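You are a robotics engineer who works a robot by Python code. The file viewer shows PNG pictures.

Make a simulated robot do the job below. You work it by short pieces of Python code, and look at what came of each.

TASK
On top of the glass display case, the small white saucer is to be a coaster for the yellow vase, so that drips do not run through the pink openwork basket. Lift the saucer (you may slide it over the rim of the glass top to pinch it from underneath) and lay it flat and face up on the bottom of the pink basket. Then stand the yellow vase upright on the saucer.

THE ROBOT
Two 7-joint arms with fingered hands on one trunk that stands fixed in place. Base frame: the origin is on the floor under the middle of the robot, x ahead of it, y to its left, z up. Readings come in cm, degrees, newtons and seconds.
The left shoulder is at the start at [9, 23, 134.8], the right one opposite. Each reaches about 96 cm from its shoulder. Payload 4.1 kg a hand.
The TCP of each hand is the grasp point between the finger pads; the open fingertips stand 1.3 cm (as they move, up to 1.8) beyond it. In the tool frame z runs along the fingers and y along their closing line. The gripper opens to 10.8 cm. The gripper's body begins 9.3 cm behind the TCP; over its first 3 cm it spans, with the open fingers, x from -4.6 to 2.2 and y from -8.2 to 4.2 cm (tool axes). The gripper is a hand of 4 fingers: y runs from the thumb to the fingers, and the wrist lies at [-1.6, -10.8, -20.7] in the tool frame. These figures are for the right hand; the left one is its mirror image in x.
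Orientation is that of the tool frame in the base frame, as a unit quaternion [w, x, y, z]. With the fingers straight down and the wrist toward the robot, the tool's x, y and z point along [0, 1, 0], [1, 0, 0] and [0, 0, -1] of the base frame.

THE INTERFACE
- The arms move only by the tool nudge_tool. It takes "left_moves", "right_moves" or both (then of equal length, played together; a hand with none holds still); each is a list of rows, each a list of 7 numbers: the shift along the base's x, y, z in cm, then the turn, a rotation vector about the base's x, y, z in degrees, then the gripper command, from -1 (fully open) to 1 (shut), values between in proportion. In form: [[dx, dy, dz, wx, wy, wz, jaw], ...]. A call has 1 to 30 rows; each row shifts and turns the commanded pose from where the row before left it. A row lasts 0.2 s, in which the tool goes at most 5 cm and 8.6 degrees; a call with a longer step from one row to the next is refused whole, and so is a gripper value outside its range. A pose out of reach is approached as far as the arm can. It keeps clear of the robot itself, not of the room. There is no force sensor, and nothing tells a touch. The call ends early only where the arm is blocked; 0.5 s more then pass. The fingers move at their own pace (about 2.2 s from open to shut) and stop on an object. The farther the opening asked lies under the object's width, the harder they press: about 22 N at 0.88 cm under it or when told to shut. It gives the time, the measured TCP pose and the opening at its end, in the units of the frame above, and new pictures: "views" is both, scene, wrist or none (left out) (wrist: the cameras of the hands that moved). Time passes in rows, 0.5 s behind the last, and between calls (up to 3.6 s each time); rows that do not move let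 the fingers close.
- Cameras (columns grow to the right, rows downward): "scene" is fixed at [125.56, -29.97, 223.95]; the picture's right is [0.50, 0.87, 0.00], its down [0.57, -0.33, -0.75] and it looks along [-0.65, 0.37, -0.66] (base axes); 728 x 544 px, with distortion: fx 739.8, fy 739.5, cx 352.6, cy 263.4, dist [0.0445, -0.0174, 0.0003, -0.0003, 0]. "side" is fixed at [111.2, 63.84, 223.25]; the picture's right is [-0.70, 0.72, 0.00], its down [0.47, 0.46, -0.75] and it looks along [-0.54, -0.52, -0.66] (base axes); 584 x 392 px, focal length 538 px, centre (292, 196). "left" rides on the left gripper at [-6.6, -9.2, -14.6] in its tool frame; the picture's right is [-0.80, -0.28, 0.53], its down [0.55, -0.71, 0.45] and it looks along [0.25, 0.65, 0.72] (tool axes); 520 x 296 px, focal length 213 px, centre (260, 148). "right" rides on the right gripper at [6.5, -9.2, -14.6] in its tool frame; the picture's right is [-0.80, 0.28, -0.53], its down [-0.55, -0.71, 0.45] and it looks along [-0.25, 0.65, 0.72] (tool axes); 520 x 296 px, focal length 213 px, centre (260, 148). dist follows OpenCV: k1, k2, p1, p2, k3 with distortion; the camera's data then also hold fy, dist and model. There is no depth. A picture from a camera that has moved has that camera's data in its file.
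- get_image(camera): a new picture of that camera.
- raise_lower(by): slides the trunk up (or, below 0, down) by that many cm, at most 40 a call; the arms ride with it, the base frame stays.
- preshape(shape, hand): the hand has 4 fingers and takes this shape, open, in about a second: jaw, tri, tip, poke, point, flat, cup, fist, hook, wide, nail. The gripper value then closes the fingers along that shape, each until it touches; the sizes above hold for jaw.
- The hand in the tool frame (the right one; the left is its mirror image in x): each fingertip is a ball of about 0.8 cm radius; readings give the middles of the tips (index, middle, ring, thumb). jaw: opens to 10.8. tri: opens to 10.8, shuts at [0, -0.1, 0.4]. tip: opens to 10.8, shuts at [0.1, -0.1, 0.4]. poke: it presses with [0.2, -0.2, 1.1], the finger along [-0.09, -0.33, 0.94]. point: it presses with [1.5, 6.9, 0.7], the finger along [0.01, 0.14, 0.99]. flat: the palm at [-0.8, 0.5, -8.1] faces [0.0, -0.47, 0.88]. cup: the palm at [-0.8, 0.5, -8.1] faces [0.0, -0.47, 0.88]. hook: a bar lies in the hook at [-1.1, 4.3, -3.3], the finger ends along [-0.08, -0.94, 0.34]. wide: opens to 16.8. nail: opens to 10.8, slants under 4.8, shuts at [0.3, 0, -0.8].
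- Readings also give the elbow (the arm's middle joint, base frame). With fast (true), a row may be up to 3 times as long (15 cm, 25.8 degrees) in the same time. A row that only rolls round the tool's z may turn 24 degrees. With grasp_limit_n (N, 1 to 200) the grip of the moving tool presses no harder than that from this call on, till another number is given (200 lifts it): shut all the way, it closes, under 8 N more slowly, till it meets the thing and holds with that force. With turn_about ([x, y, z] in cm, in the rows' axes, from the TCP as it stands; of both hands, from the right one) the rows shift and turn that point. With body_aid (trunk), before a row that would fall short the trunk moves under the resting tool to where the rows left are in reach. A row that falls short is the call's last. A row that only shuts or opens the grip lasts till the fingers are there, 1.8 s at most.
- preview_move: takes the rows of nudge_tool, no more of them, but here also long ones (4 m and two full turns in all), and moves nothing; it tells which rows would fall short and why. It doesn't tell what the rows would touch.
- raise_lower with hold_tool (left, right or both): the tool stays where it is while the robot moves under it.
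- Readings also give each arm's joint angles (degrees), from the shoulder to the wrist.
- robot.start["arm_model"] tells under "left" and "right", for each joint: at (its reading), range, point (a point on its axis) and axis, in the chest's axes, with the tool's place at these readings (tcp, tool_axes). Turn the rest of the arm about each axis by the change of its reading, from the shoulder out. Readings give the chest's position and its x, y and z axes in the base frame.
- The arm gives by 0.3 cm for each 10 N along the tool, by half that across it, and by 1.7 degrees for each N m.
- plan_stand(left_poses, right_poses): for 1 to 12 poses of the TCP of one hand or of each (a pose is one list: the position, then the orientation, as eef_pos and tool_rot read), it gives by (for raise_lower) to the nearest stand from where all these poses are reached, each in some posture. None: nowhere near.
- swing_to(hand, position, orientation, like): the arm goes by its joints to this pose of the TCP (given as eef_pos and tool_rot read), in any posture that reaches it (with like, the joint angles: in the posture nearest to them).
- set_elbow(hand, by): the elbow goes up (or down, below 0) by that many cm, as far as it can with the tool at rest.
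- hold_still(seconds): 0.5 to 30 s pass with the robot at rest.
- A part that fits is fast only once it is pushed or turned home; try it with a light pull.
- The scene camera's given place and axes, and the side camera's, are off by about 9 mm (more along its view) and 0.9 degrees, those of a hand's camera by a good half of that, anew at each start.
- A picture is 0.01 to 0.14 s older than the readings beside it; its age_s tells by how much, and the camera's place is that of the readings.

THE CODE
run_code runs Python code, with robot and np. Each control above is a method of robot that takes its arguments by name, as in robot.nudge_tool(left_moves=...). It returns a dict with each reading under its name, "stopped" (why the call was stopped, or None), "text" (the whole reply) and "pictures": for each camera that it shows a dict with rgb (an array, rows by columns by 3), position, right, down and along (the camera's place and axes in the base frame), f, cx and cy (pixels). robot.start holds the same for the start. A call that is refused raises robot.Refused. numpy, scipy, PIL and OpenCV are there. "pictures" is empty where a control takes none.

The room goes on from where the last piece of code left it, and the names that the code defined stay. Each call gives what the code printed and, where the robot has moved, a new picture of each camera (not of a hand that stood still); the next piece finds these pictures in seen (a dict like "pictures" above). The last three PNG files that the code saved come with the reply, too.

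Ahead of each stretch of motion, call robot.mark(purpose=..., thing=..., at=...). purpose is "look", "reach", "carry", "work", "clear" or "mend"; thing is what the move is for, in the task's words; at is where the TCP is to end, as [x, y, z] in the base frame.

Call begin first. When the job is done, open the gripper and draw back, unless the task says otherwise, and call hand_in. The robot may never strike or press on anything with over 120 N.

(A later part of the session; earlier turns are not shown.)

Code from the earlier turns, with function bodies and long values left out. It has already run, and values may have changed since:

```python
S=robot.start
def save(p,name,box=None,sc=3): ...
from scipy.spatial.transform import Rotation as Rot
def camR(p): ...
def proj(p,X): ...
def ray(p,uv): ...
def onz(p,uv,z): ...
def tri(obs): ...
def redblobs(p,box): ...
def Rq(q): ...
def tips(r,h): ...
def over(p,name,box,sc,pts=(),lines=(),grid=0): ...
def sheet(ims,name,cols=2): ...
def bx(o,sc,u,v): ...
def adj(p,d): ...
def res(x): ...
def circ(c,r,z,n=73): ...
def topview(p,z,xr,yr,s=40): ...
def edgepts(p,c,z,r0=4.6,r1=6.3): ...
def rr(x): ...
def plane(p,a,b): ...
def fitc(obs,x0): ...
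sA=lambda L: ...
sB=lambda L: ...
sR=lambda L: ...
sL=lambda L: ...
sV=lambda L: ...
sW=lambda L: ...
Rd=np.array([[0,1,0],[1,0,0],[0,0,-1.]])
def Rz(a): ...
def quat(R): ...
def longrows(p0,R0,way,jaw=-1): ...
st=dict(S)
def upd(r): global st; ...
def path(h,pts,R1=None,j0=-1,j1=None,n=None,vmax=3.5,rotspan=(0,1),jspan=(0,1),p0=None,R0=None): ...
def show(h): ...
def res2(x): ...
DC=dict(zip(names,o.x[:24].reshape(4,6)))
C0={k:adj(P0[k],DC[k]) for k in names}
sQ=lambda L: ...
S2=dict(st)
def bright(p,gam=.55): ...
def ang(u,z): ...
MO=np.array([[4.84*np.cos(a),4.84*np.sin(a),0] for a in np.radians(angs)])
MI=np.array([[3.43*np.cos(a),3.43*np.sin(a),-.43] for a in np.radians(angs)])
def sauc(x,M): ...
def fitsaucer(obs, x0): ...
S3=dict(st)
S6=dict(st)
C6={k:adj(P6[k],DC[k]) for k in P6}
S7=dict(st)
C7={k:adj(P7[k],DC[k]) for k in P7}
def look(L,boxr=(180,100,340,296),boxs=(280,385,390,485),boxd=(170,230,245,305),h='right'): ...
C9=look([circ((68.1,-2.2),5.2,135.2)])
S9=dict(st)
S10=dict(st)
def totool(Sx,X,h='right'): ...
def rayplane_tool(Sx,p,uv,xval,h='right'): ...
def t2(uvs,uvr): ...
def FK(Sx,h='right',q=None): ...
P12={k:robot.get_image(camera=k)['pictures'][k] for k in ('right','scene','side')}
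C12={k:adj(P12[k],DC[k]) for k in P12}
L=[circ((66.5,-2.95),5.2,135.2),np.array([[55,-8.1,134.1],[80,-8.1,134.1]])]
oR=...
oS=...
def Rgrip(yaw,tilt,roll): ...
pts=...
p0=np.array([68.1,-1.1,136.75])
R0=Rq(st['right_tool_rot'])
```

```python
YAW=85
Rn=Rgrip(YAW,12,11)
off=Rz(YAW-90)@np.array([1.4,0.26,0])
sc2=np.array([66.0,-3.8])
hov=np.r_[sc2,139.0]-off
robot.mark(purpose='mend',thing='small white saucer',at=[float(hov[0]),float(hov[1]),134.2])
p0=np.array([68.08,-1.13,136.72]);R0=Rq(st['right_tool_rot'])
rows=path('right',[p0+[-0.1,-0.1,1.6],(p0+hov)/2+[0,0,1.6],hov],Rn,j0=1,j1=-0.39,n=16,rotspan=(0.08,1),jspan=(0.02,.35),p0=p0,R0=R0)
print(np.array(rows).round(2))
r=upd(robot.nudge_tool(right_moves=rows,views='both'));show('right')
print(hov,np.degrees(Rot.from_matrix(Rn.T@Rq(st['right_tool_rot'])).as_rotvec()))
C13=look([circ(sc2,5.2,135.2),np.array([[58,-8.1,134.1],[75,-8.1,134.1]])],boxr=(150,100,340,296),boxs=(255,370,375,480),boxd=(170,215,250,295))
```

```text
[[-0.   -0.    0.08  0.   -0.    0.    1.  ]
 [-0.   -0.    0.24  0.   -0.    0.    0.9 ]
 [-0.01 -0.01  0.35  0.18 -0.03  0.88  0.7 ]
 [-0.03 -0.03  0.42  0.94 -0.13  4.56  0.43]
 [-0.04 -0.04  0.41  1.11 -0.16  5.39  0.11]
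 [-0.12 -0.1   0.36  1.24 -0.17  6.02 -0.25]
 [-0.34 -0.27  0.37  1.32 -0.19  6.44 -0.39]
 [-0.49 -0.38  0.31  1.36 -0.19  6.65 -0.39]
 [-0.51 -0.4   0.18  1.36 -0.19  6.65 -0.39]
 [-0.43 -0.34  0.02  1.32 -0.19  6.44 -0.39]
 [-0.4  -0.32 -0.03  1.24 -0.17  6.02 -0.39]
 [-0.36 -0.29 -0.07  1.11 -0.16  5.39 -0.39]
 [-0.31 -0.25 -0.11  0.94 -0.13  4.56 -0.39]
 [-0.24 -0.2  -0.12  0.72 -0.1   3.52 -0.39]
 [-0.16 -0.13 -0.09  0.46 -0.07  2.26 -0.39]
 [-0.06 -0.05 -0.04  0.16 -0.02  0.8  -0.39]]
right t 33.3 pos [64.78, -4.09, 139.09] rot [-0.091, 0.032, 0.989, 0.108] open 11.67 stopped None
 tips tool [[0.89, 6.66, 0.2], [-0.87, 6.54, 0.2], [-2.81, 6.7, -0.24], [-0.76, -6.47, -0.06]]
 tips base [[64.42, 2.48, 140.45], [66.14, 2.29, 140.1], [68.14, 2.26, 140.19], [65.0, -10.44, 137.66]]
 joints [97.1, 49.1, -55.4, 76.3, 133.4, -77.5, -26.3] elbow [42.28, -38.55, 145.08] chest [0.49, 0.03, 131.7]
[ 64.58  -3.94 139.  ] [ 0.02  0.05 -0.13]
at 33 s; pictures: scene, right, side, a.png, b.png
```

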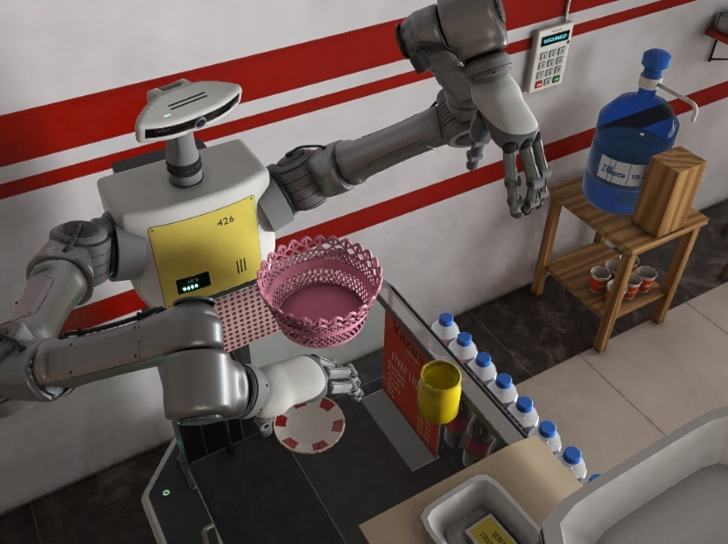

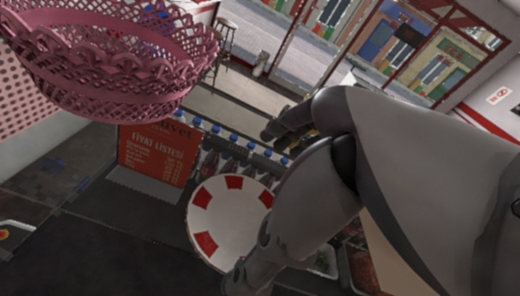

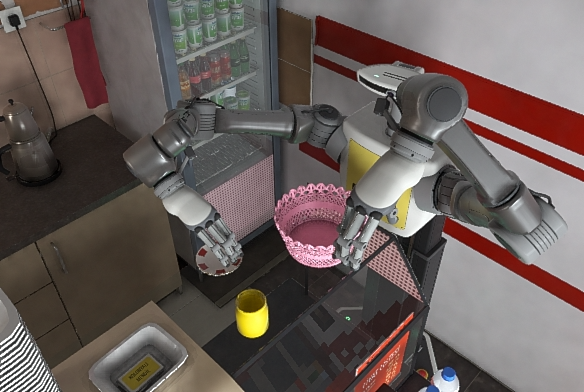

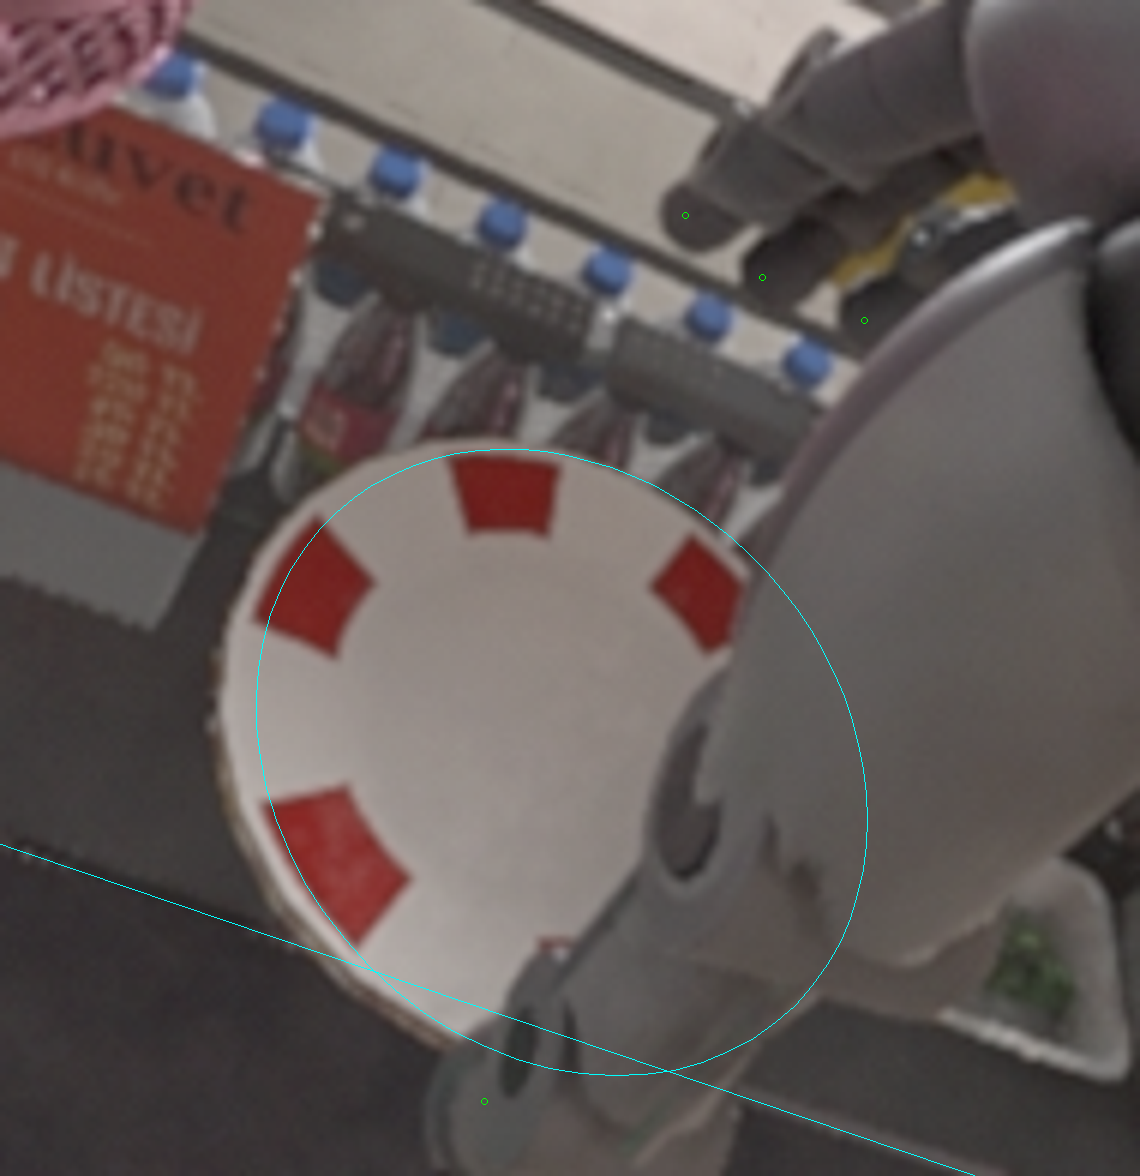

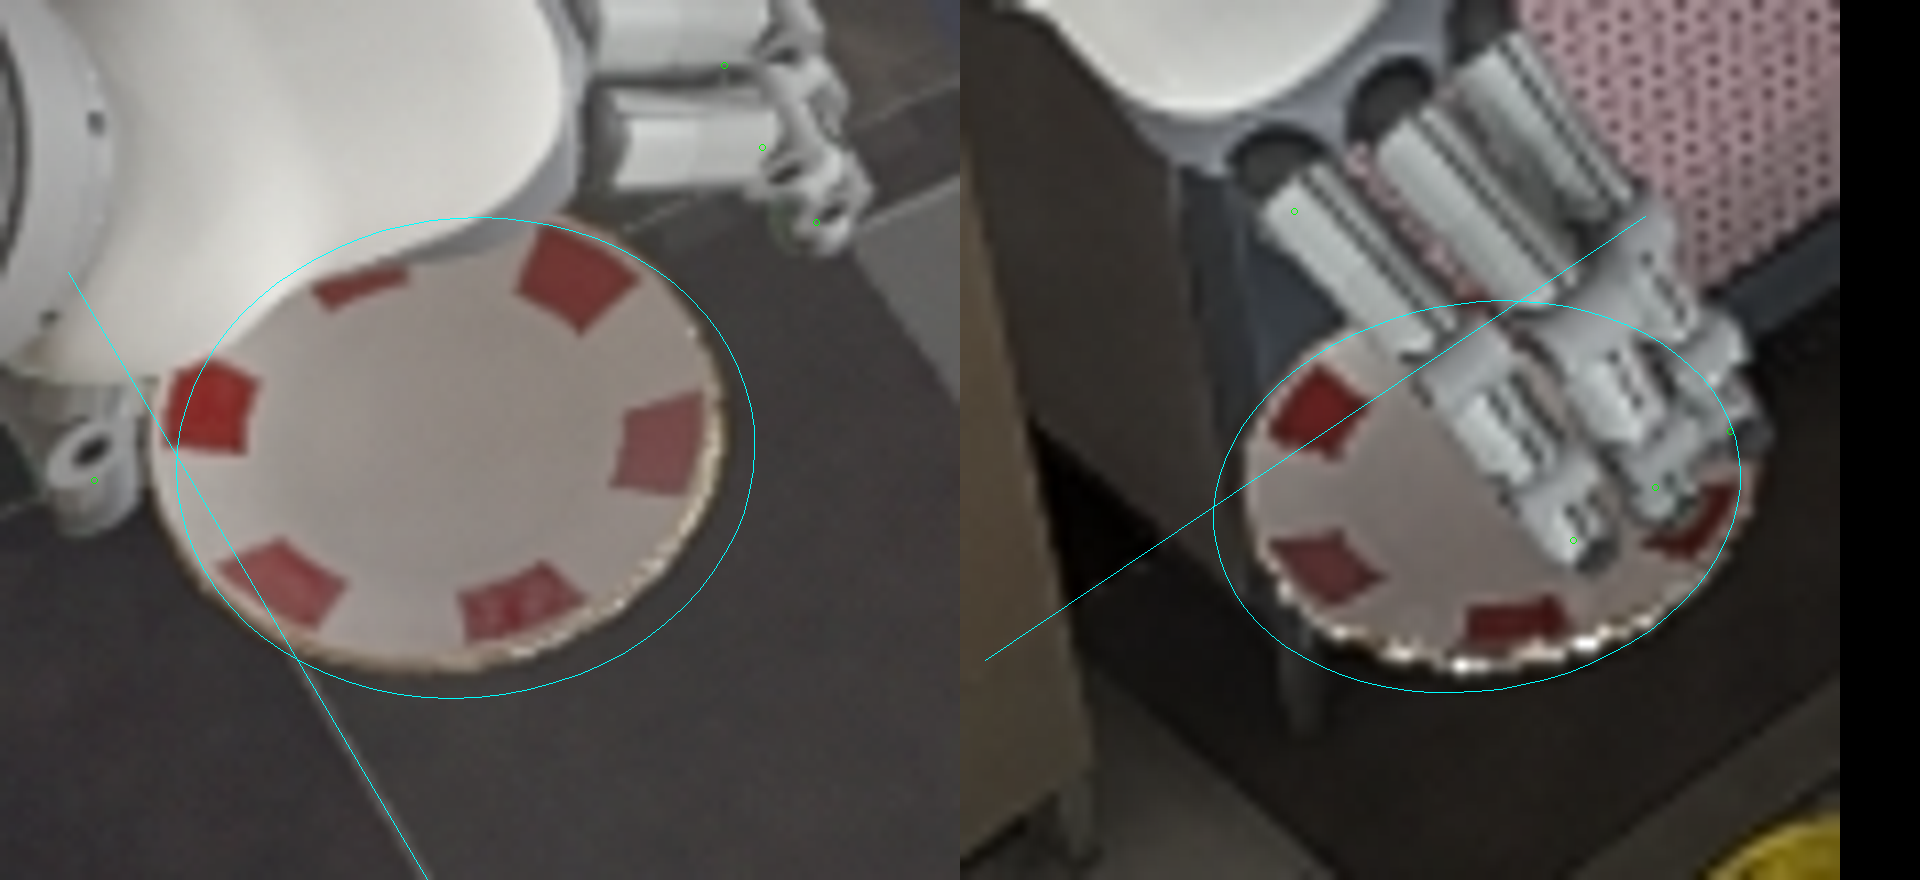

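```python
S13=dict(st)
oR=[(C13['right'],bx((150,100),6,*u),MO) for u in [(447,457),(562,464),(692,533),(317,514),(252,619),(261,803),(356,949)]]+[(C13['right'],bx((150,100),6,*u),MI) for u in [(469,534),(549,537),(648,586),(708,656),(377,582),(336,660),(347,784),(413,879)]]
oS=[(C13['scene'],bx((255,370),8,*u),MO) for u in [(640,281),(702,387),(689,496),(587,600),(467,646),(317,632),(217,566),(163,448)]]+[(C13['scene'],bx((255,370),8,*u),MI) for u in [(514,291),(582,335),(625,413),(610,487),(545,561),(457,595),(349,585),(281,538),(247,455),(260,381),(329,313),(411,282)]]
for ob in (oR,oS,oR+oS):
    x,s=fitsaucer(ob,[65.4,-4,135.3,0,0,8]);print(x,s)
print([onz(C13['right'],bx((150,100),6,*u),134.1) for u in [(30,856),(240,925)]])
# basket check from this view
over(C13['right'],'a.png',(0,0,260,150),5,[],[circ((45.87,8.15),7.3,134.1),circ((45.9,8.12),10,143.5),circ((45.87,8.15),7.16,134.5),circ((45.8,8.1),8.43,139.1)])
```

```text
[ 65.39  -4.07 135.55  -0.71  -0.04   9.84] 0.20147129902094474
[ 65.38  -4.12 135.55   0.06  -0.11  10.09] 0.2088015202834012
[ 65.39  -4.1  135.58  -0.36   0.36   9.96] 0.2576837339633865
[array([ 59.29,  -8.12, 134.1 ]), array([ 62.15,  -8.09, 134.1 ])]
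at 33 s; pictures: a.png
```

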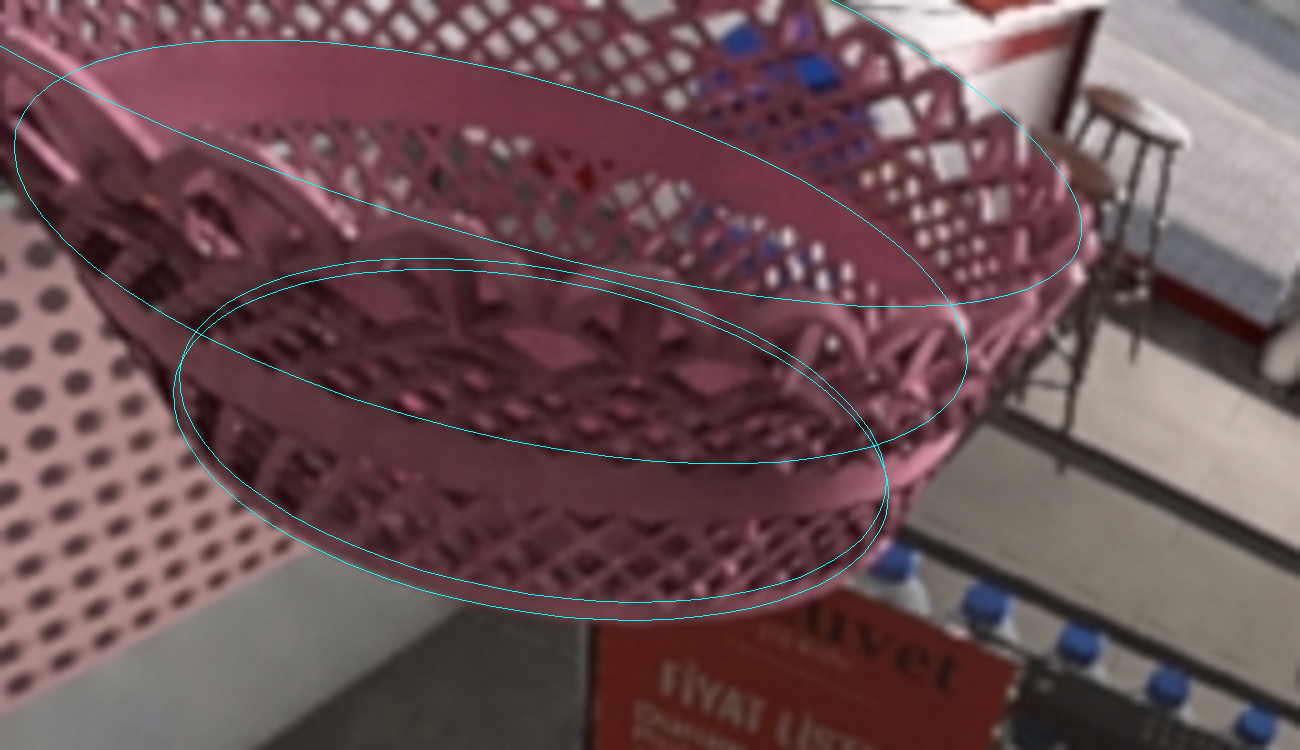

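```python
sc2=np.array([65.39,-4.1])
g=np.r_[sc2,134.15]-off; g[2]=134.13
robot.mark(purpose='mend',thing='small white saucer',at=[float(a) for a in g])
rows=path('right',[[g[0],g[1],137.3],g],None,j0=-0.39,n=7)+[[0,0,0,0,0,0,-0.39]]
r=upd(robot.nudge_tool(right_moves=rows));show('right');print(g)
if not st['stopped'] and np.linalg.norm(np.array(st['right_eef_pos'])-g)<0.3:
    r=upd(robot.nudge_tool(right_moves=[[0,0,0,0,0,0,-0.22]]*2,grasp_limit_n=6));show('right')
C14=look([circ(sc2,5.2,135.2)],boxr=(170,100,350,296),boxs=(255,380,375,480),boxd=(175,220,255,300))
```

```text
right t 36.0 pos [63.94, -4.24, 134.13] rot [-0.092, 0.032, 0.99, 0.107] open 11.67 stopped None
 tips tool [[0.89, 6.66, 0.2], [-0.87, 6.54, 0.2], [-2.81, 6.7, -0.24], [-0.76, -6.47, -0.06]]
 tips base [[63.58, 2.34, 135.48], [65.3, 2.14, 135.12], [67.29, 2.12, 135.21], [64.16, -10.59, 132.71]]
 joints [92.9, 51.3, -57.1, 83.5, 132.4, -72.1, -26.6] elbow [42.11, -40.55, 142.76] chest [0.7, 0.13, 131.5]
[ 63.97  -4.24 134.13]
right t 37.3 pos [63.95, -4.24, 134.17] rot [-0.091, 0.032, 0.989, 0.108] open 10.22 stopped None
 tips tool [[0.87, 5.91, 0.38], [-0.97, 5.99, 0.42], [-2.73, 6.04, 0.03], [-0.79, -5.91, 0.27]]
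 tips base [[63.52, 1.64, 135.2], [65.33, 1.65, 134.83], [67.13, 1.53, 134.89], [64.19, -9.98, 132.53]]
 joints [92.8, 51.4, -57.0, 83.5, 132.5, -72.0, -26.7] elbow [42.11, -40.55, 142.76] chest [0.69, 0.12, 131.5]
at 37 s; pictures: scene, right, side, a.png, b.png
```

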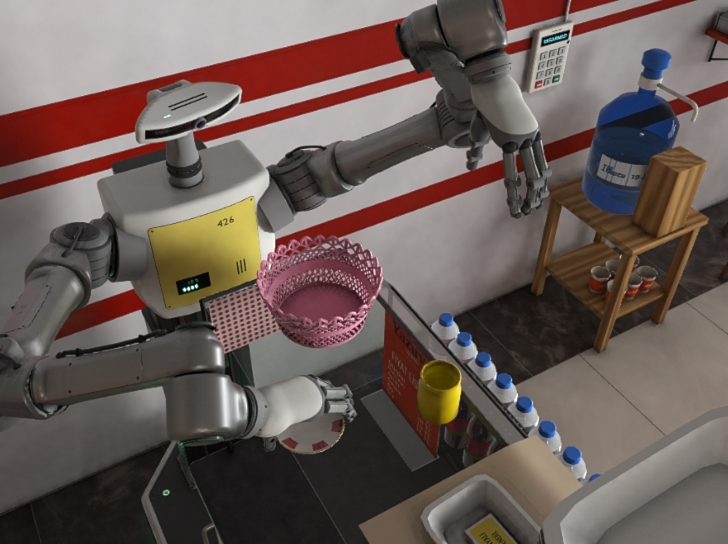

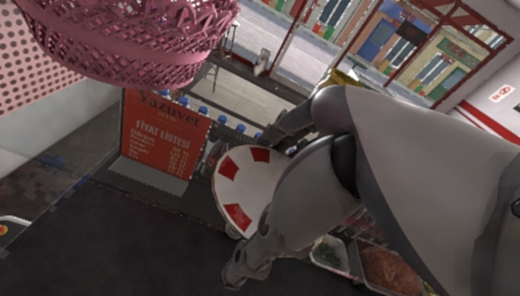

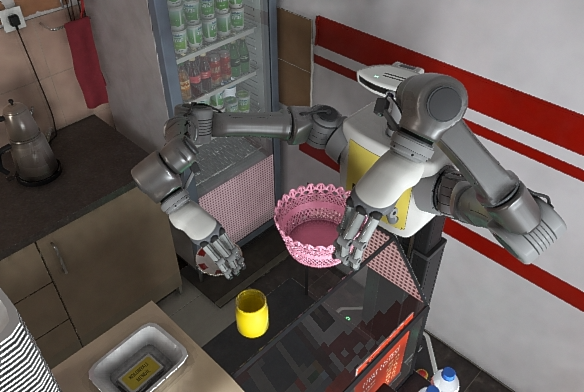

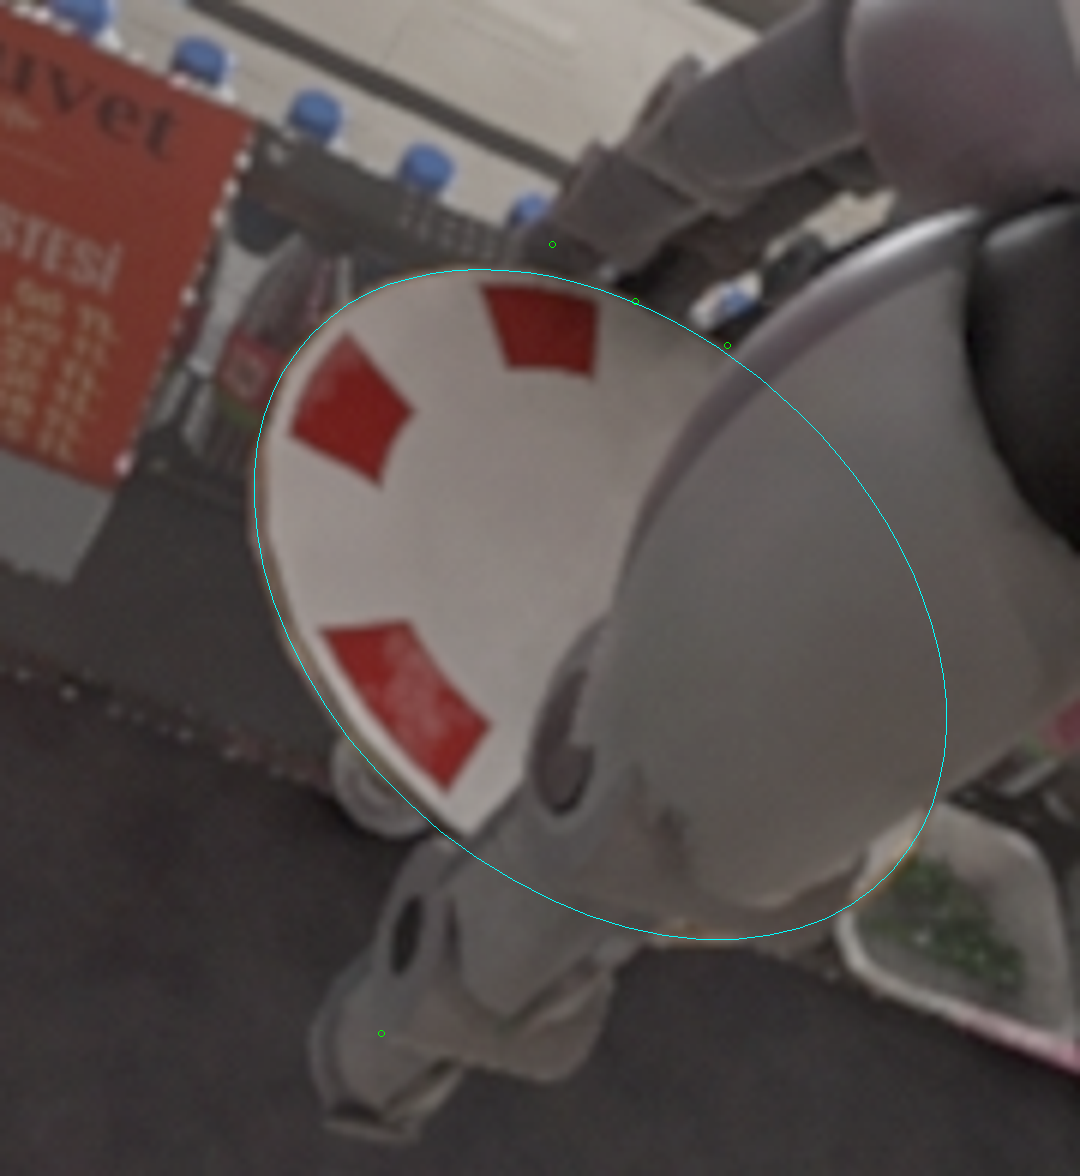

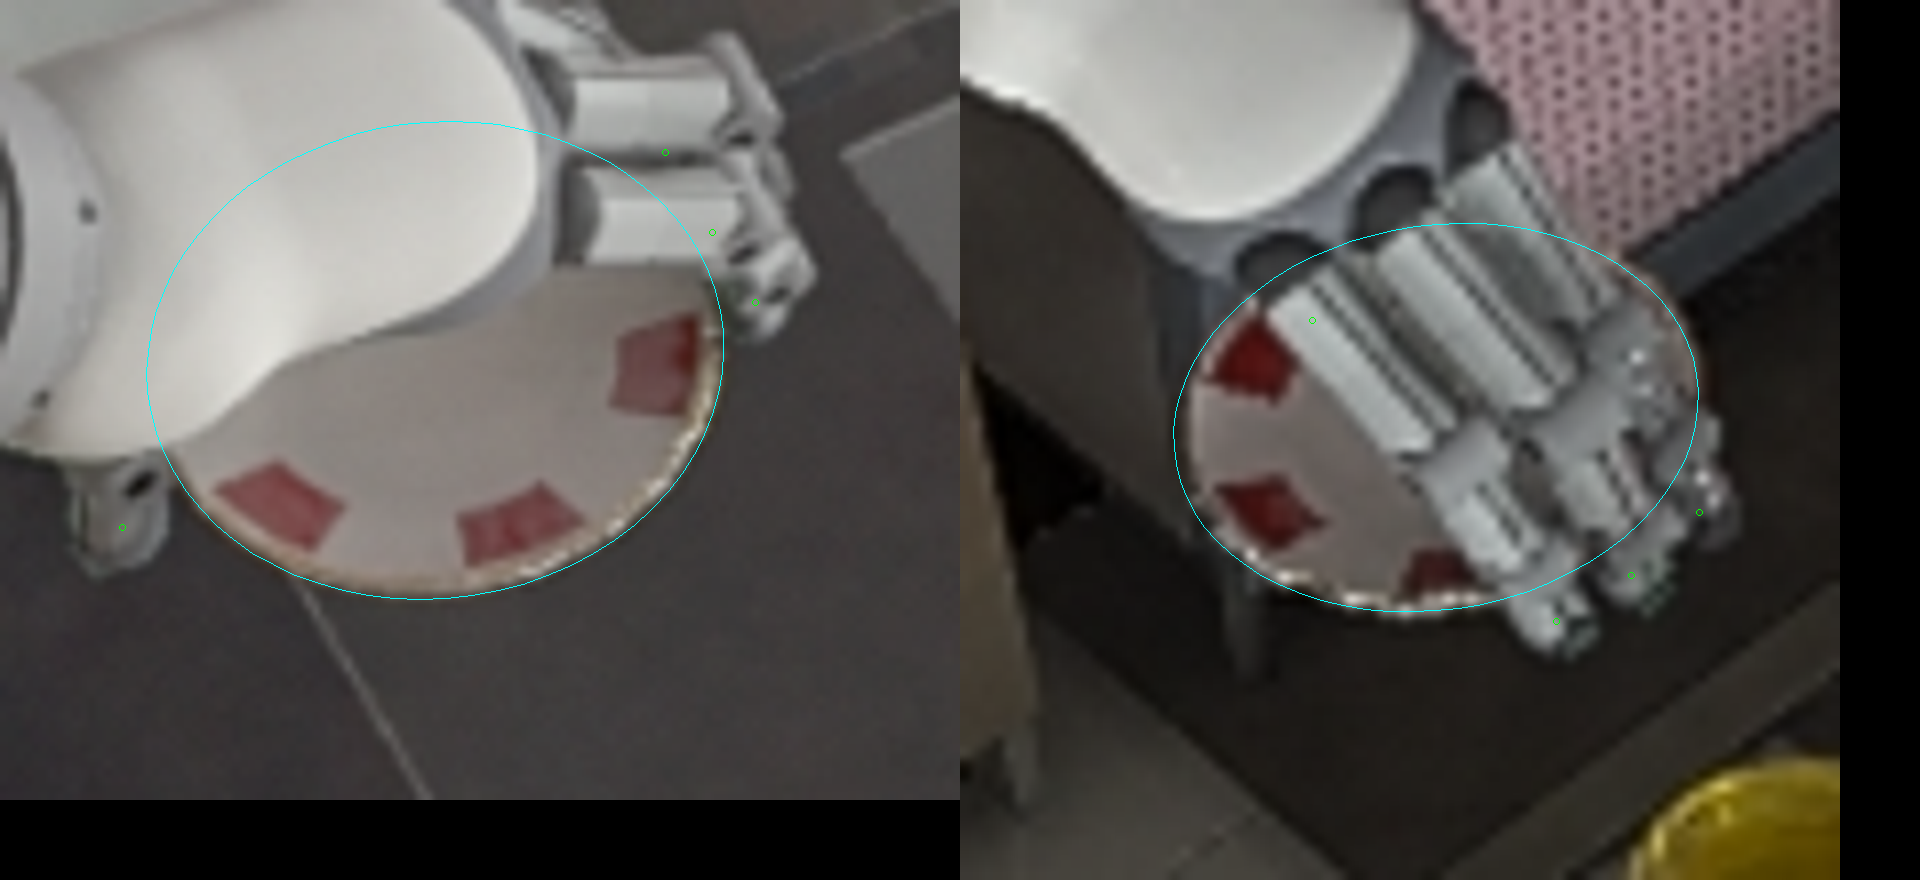

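```python
S14=dict(st)
JS=-0.16
r=upd(robot.nudge_tool(right_moves=[[0,0,0,0,0,0,JS]]*2,grasp_limit_n=6));show('right')
C15=look([circ(sc2,5.2,135.2)],boxr=(170,100,350,296),boxs=(255,380,375,480),boxd=(175,220,255,300));S15=dict(st)
def patches(p): return [(c.round(2).tolist(),int(a)) for c,a in redblobs(p,(212,135,285,245)) if a>60]
print(patches(C14['right']));print(patches(C15['right']))
```

```text
right t 38.4 pos [63.91, -4.19, 134.23] rot [-0.091, 0.031, 0.989, 0.11] open 9.77 stopped None
 tips tool [[0.88, 5.43, 0.47], [-1.01, 5.73, 0.39], [-2.83, 5.53, 0.03], [-0.54, -5.18, 0.43]]
 tips base [[63.41, 1.24, 135.1], [65.3, 1.44, 134.88], [67.13, 1.09, 134.84], [63.94, -9.16, 132.62]]
 joints [92.8, 51.4, -56.9, 83.4, 132.5, -71.9, -26.8] elbow [42.11, -40.55, 142.76] chest [0.68, 0.15, 131.5]
[([227.98, 168.17], 303), ([237.81, 215.66], 399)]
[([228.57, 169.53], 302), ([238.34, 217.1], 402)]
at 38 s; pictures: scene, right, side, a.png, b.png
```

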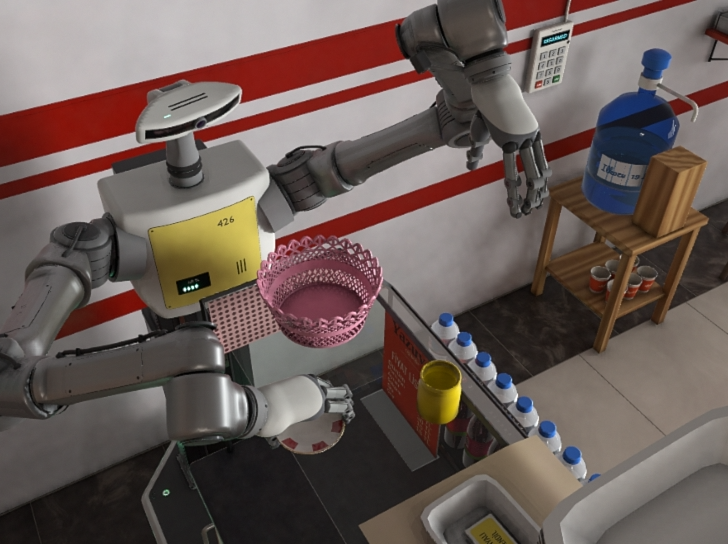

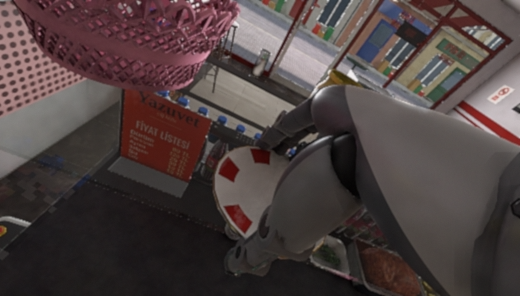

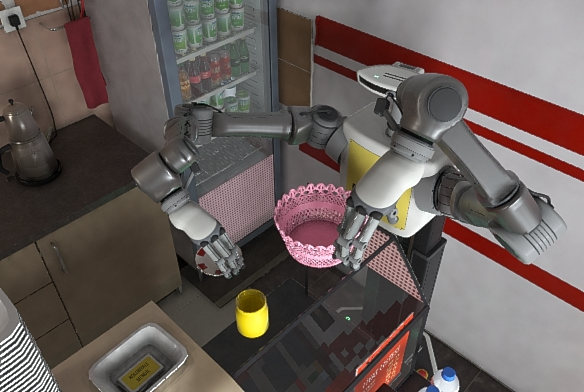

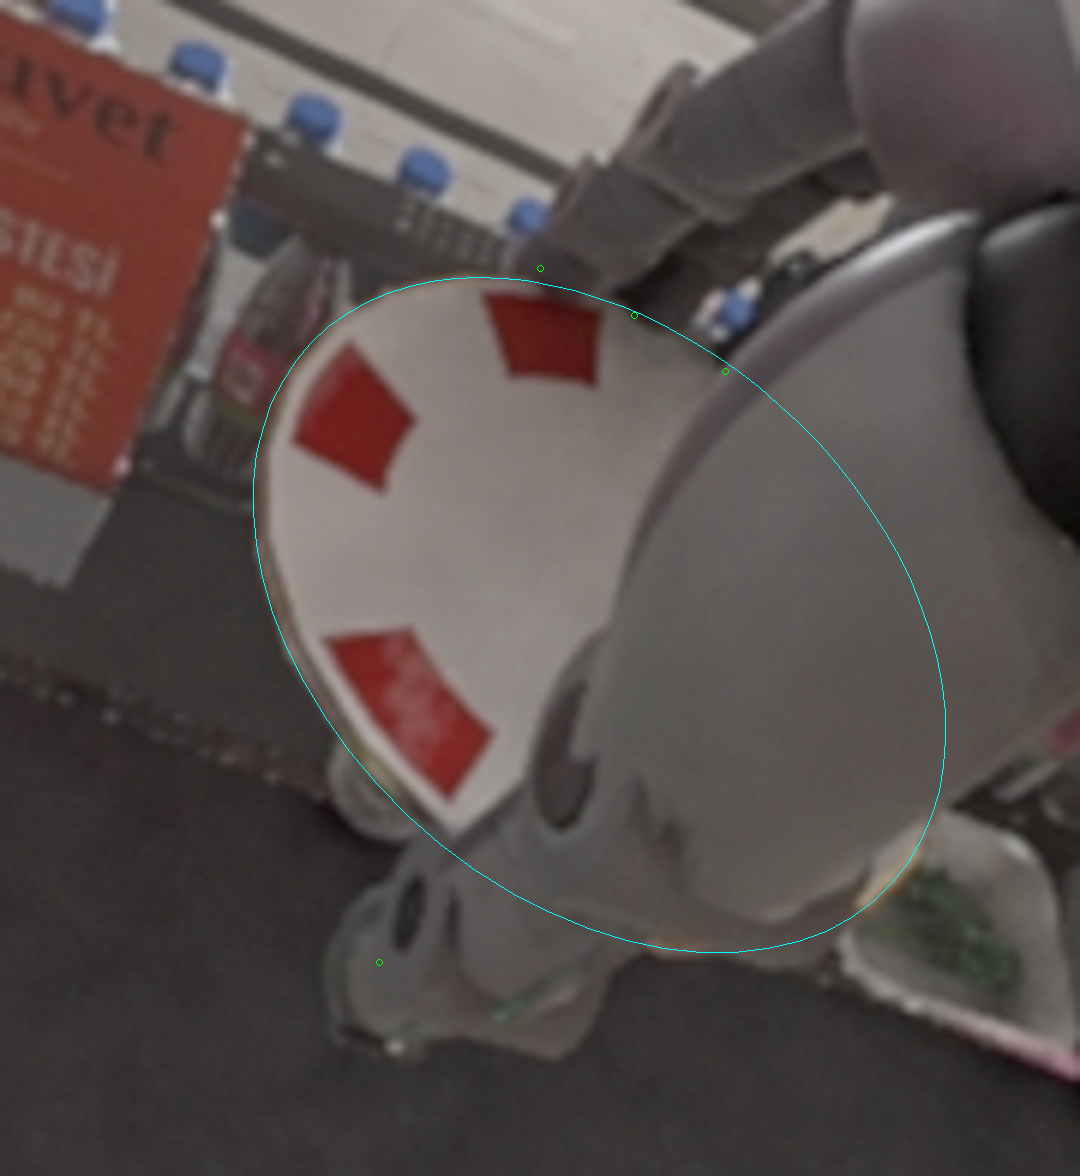

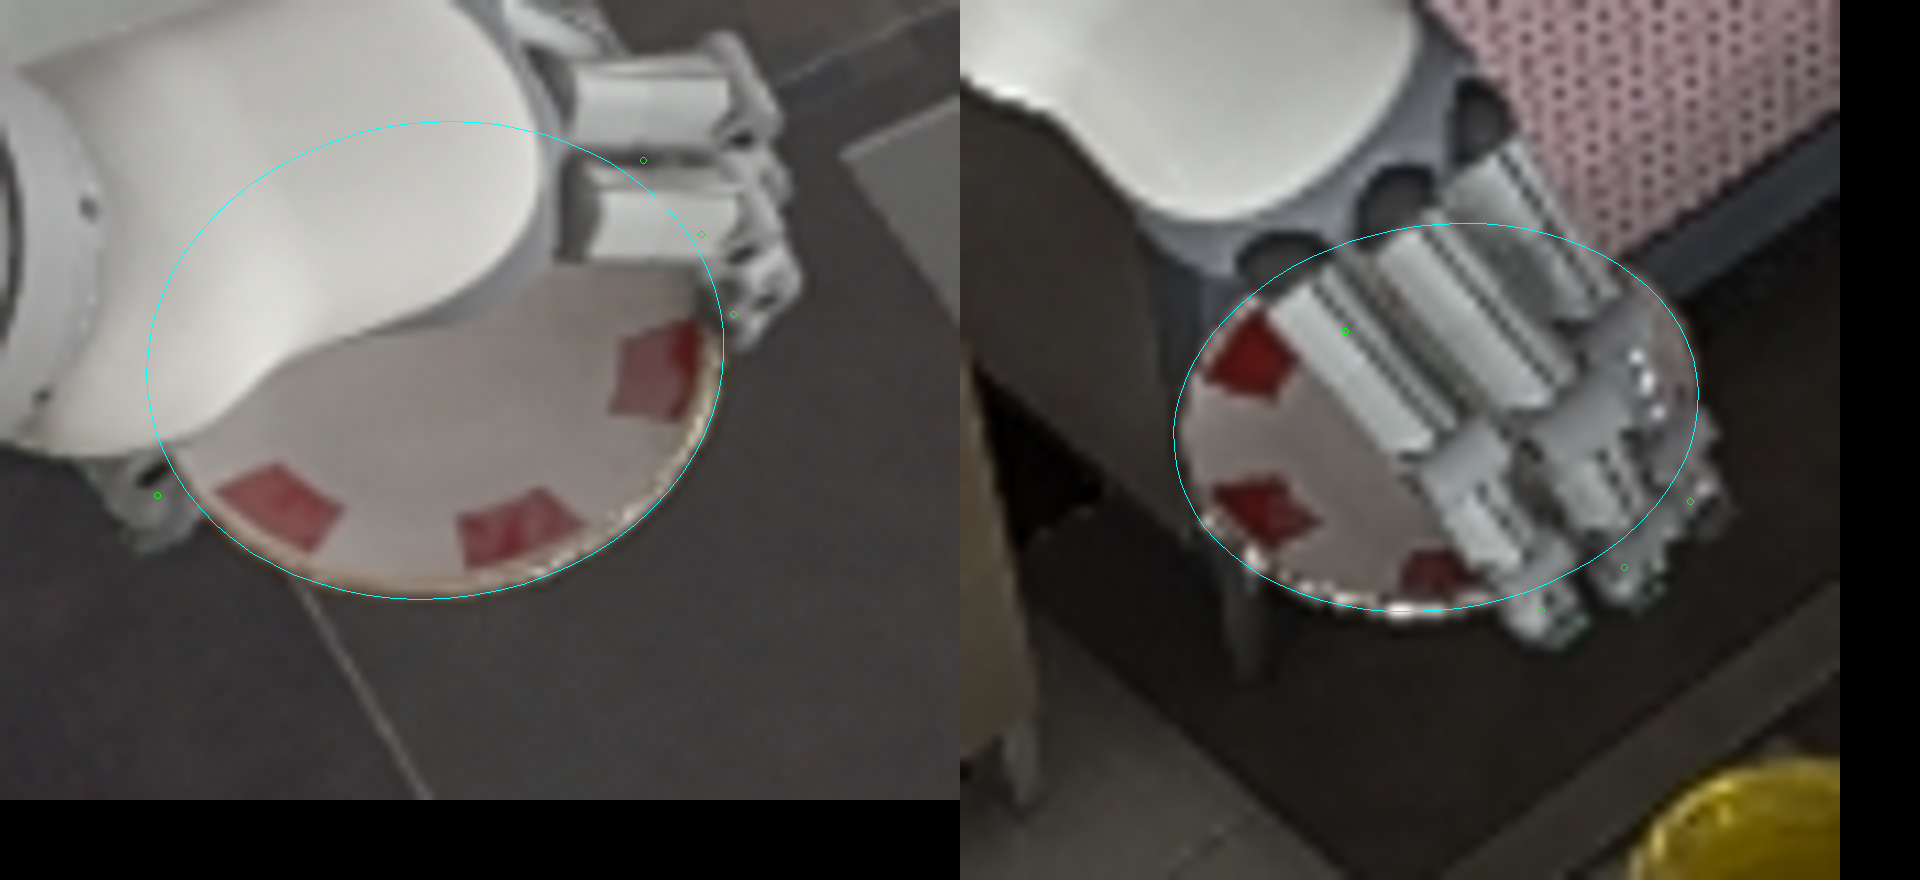

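```python
def shift(p,ref):
    B=[np.array(c) for c,a in patches(p)]
    return [ (min(B,key=lambda b:np.linalg.norm(b-np.array(c)))-np.array(c)).round(1).tolist() if B else [99,99] for c,a in ref]
ref=patches(C15['right'])
pnow=robot.get_image(camera='right')['pictures']['right'];print('before',shift(pnow,ref))
Rb=Rgrip(75,0.5,11)
bk=np.array([45.87,8.15])
gb=np.r_[bk,135.87]-Rz(75-90)@np.array([1.15,0.3,0]);print(gb)
robot.mark(purpose='carry',thing='small white saucer',at=[float(a) for a in gb])
rows=[[0,-0.2,0.25,0,0,0,JS],[0,-0.3,0.75,0,0,0,JS],[0,-0.1,1.1,0,0,0,JS],[-0.1,0.5,1.0,0,0,0,JS],[-0.4,1.5,0.4,0,0,0,JS],[-0.3,1.0,0.1,0,0,0,JS]]
r=upd(robot.nudge_tool(right_moves=rows,views='wrist'));show('right')
sh=shift(r['pictures']['right'],ref);print('after lift',sh)
C16=look([circ((64.6,-1.7),5.2,138.8)],boxr=(170,100,350,296),boxs=(255,350,375,450),boxd=(175,205,255,285));S16=dict(st)
print(shift(C16['right'],ref))
```

```text
before [[-0.0, -0.1], [-0.0, 0.0]]
[ 44.68   8.16 135.87]
right t 40.1 pos [62.95, -1.86, 137.6] rot [-0.092, 0.03, 0.99, 0.107] open 9.63 stopped None
 tips tool [[0.96, 5.31, 0.56], [-0.98, 5.5, 0.41], [-2.83, 5.53, 0.03], [-0.67, -5.52, 0.22]]
 tips base [[62.33, 3.48, 138.34], [64.27, 3.55, 138.16], [66.16, 3.43, 138.18], [63.13, -7.22, 136.12]]
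 joints [96.1, 49.4, -56.3, 82.5, 132.3, -72.7, -23.1] elbow [42.63, -39.13, 144.45] chest [0.63, 0.09, 131.86]
after lift [[0.6, 4.2], [-3.1, 10.7]]
[[-6.8, 15.0], [-12.1, 18.4]]
at 40 s; pictures: scene, right, side, a.png, b.png
```

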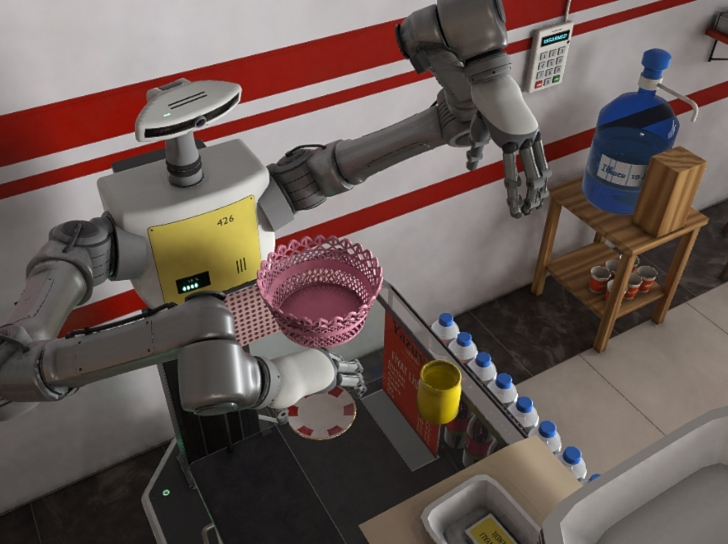

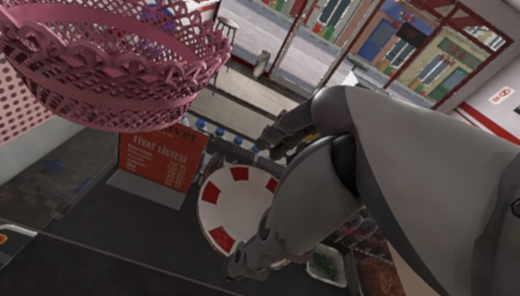

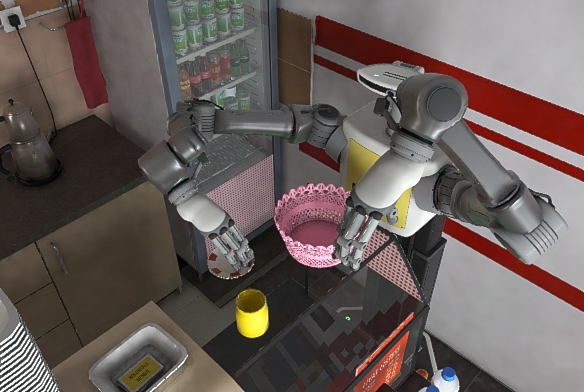

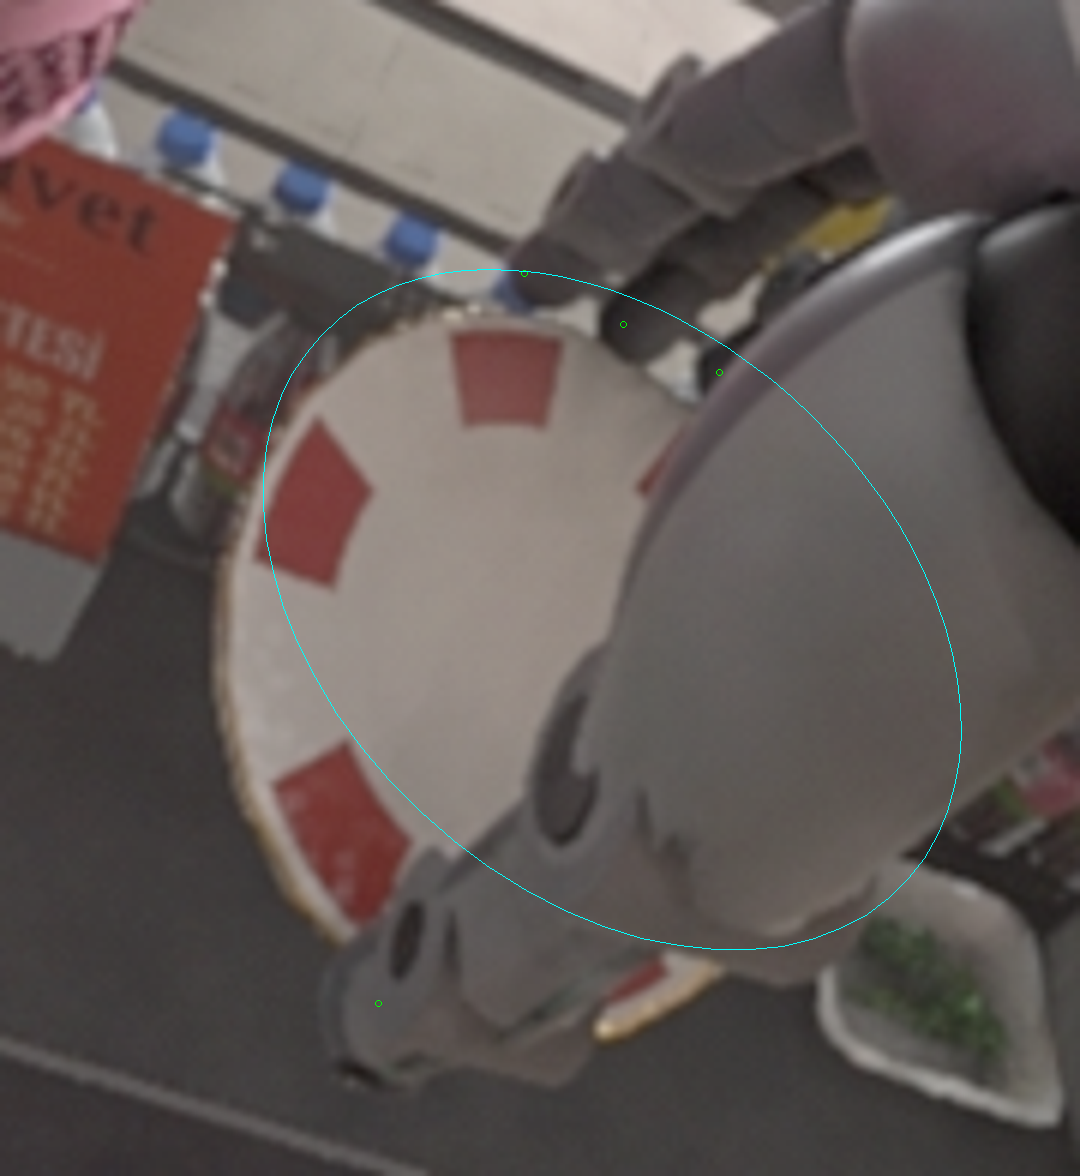

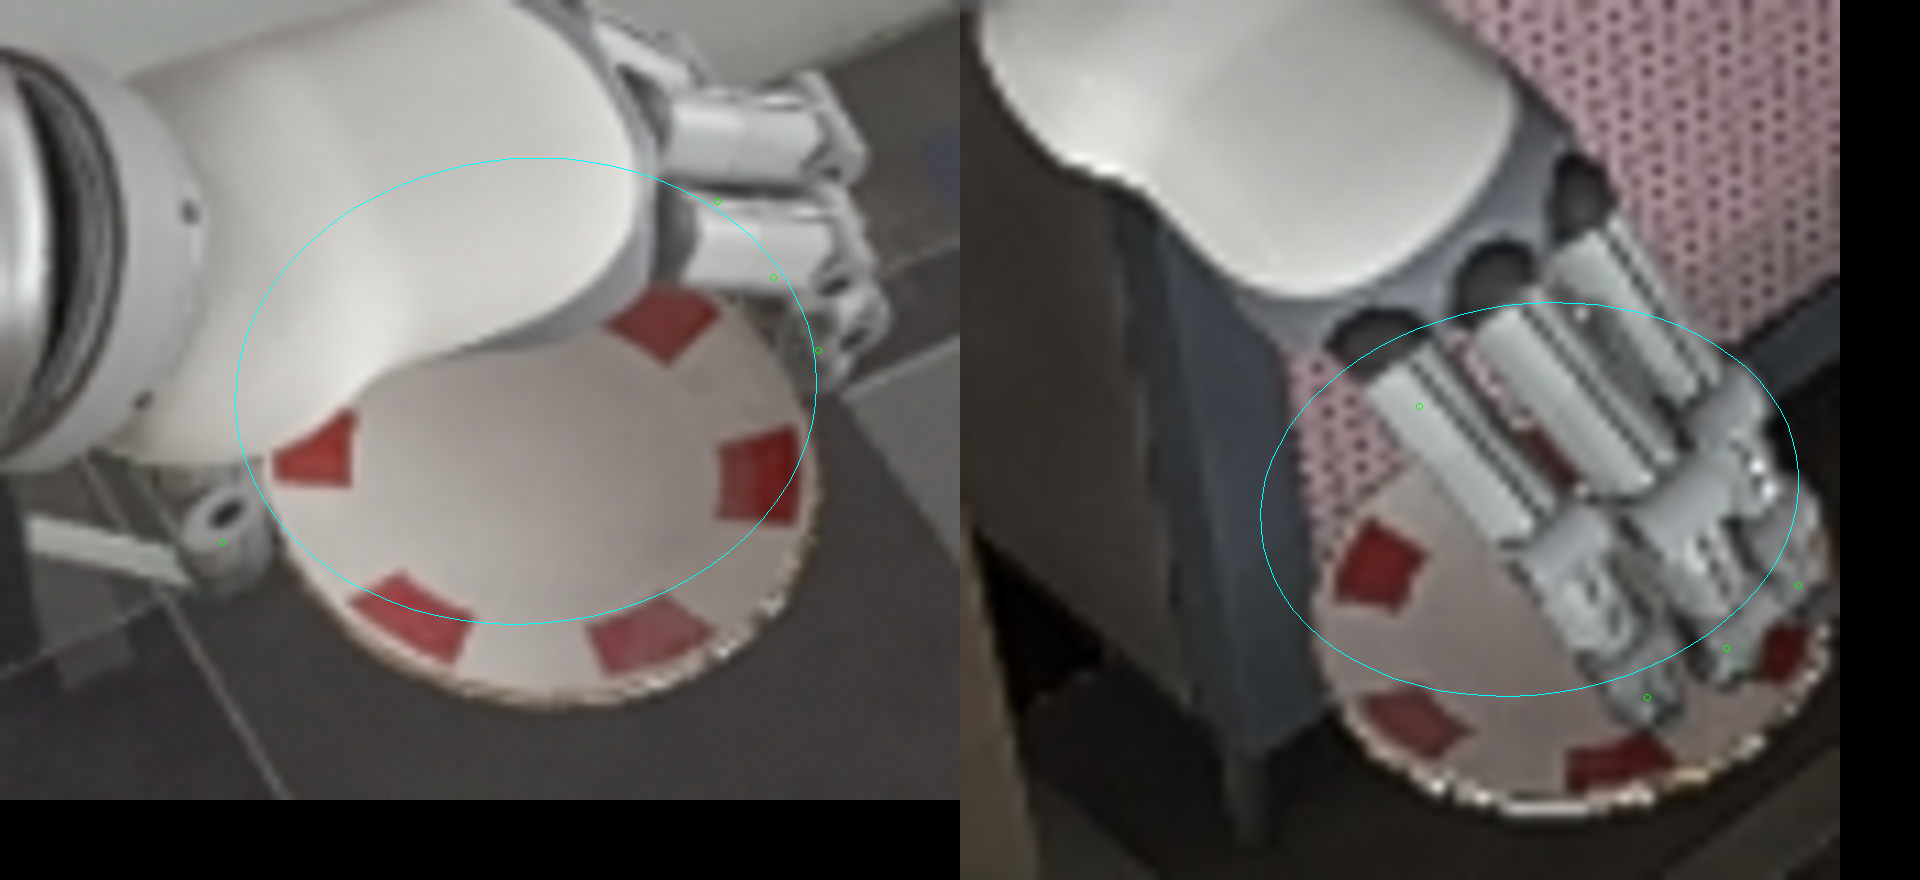

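```python
Cm=adj(r['pictures']['right'],DC['right'])
C17=look([],boxr=(170,100,350,296),boxs=(255,360,375,460),boxd=(185,215,265,295))
over(bright(Cm,.7),'c.png',(170,100,350,296),6,list(tips(st,'right')),[circ((64.45,-1.8),5.2,138.6)])
print(r['pictures']['right']['age_s'],C16['right']['age_s'])
```

```text
0.04 0.053
at 41 s; pictures: a.png, b.png, c.png
```

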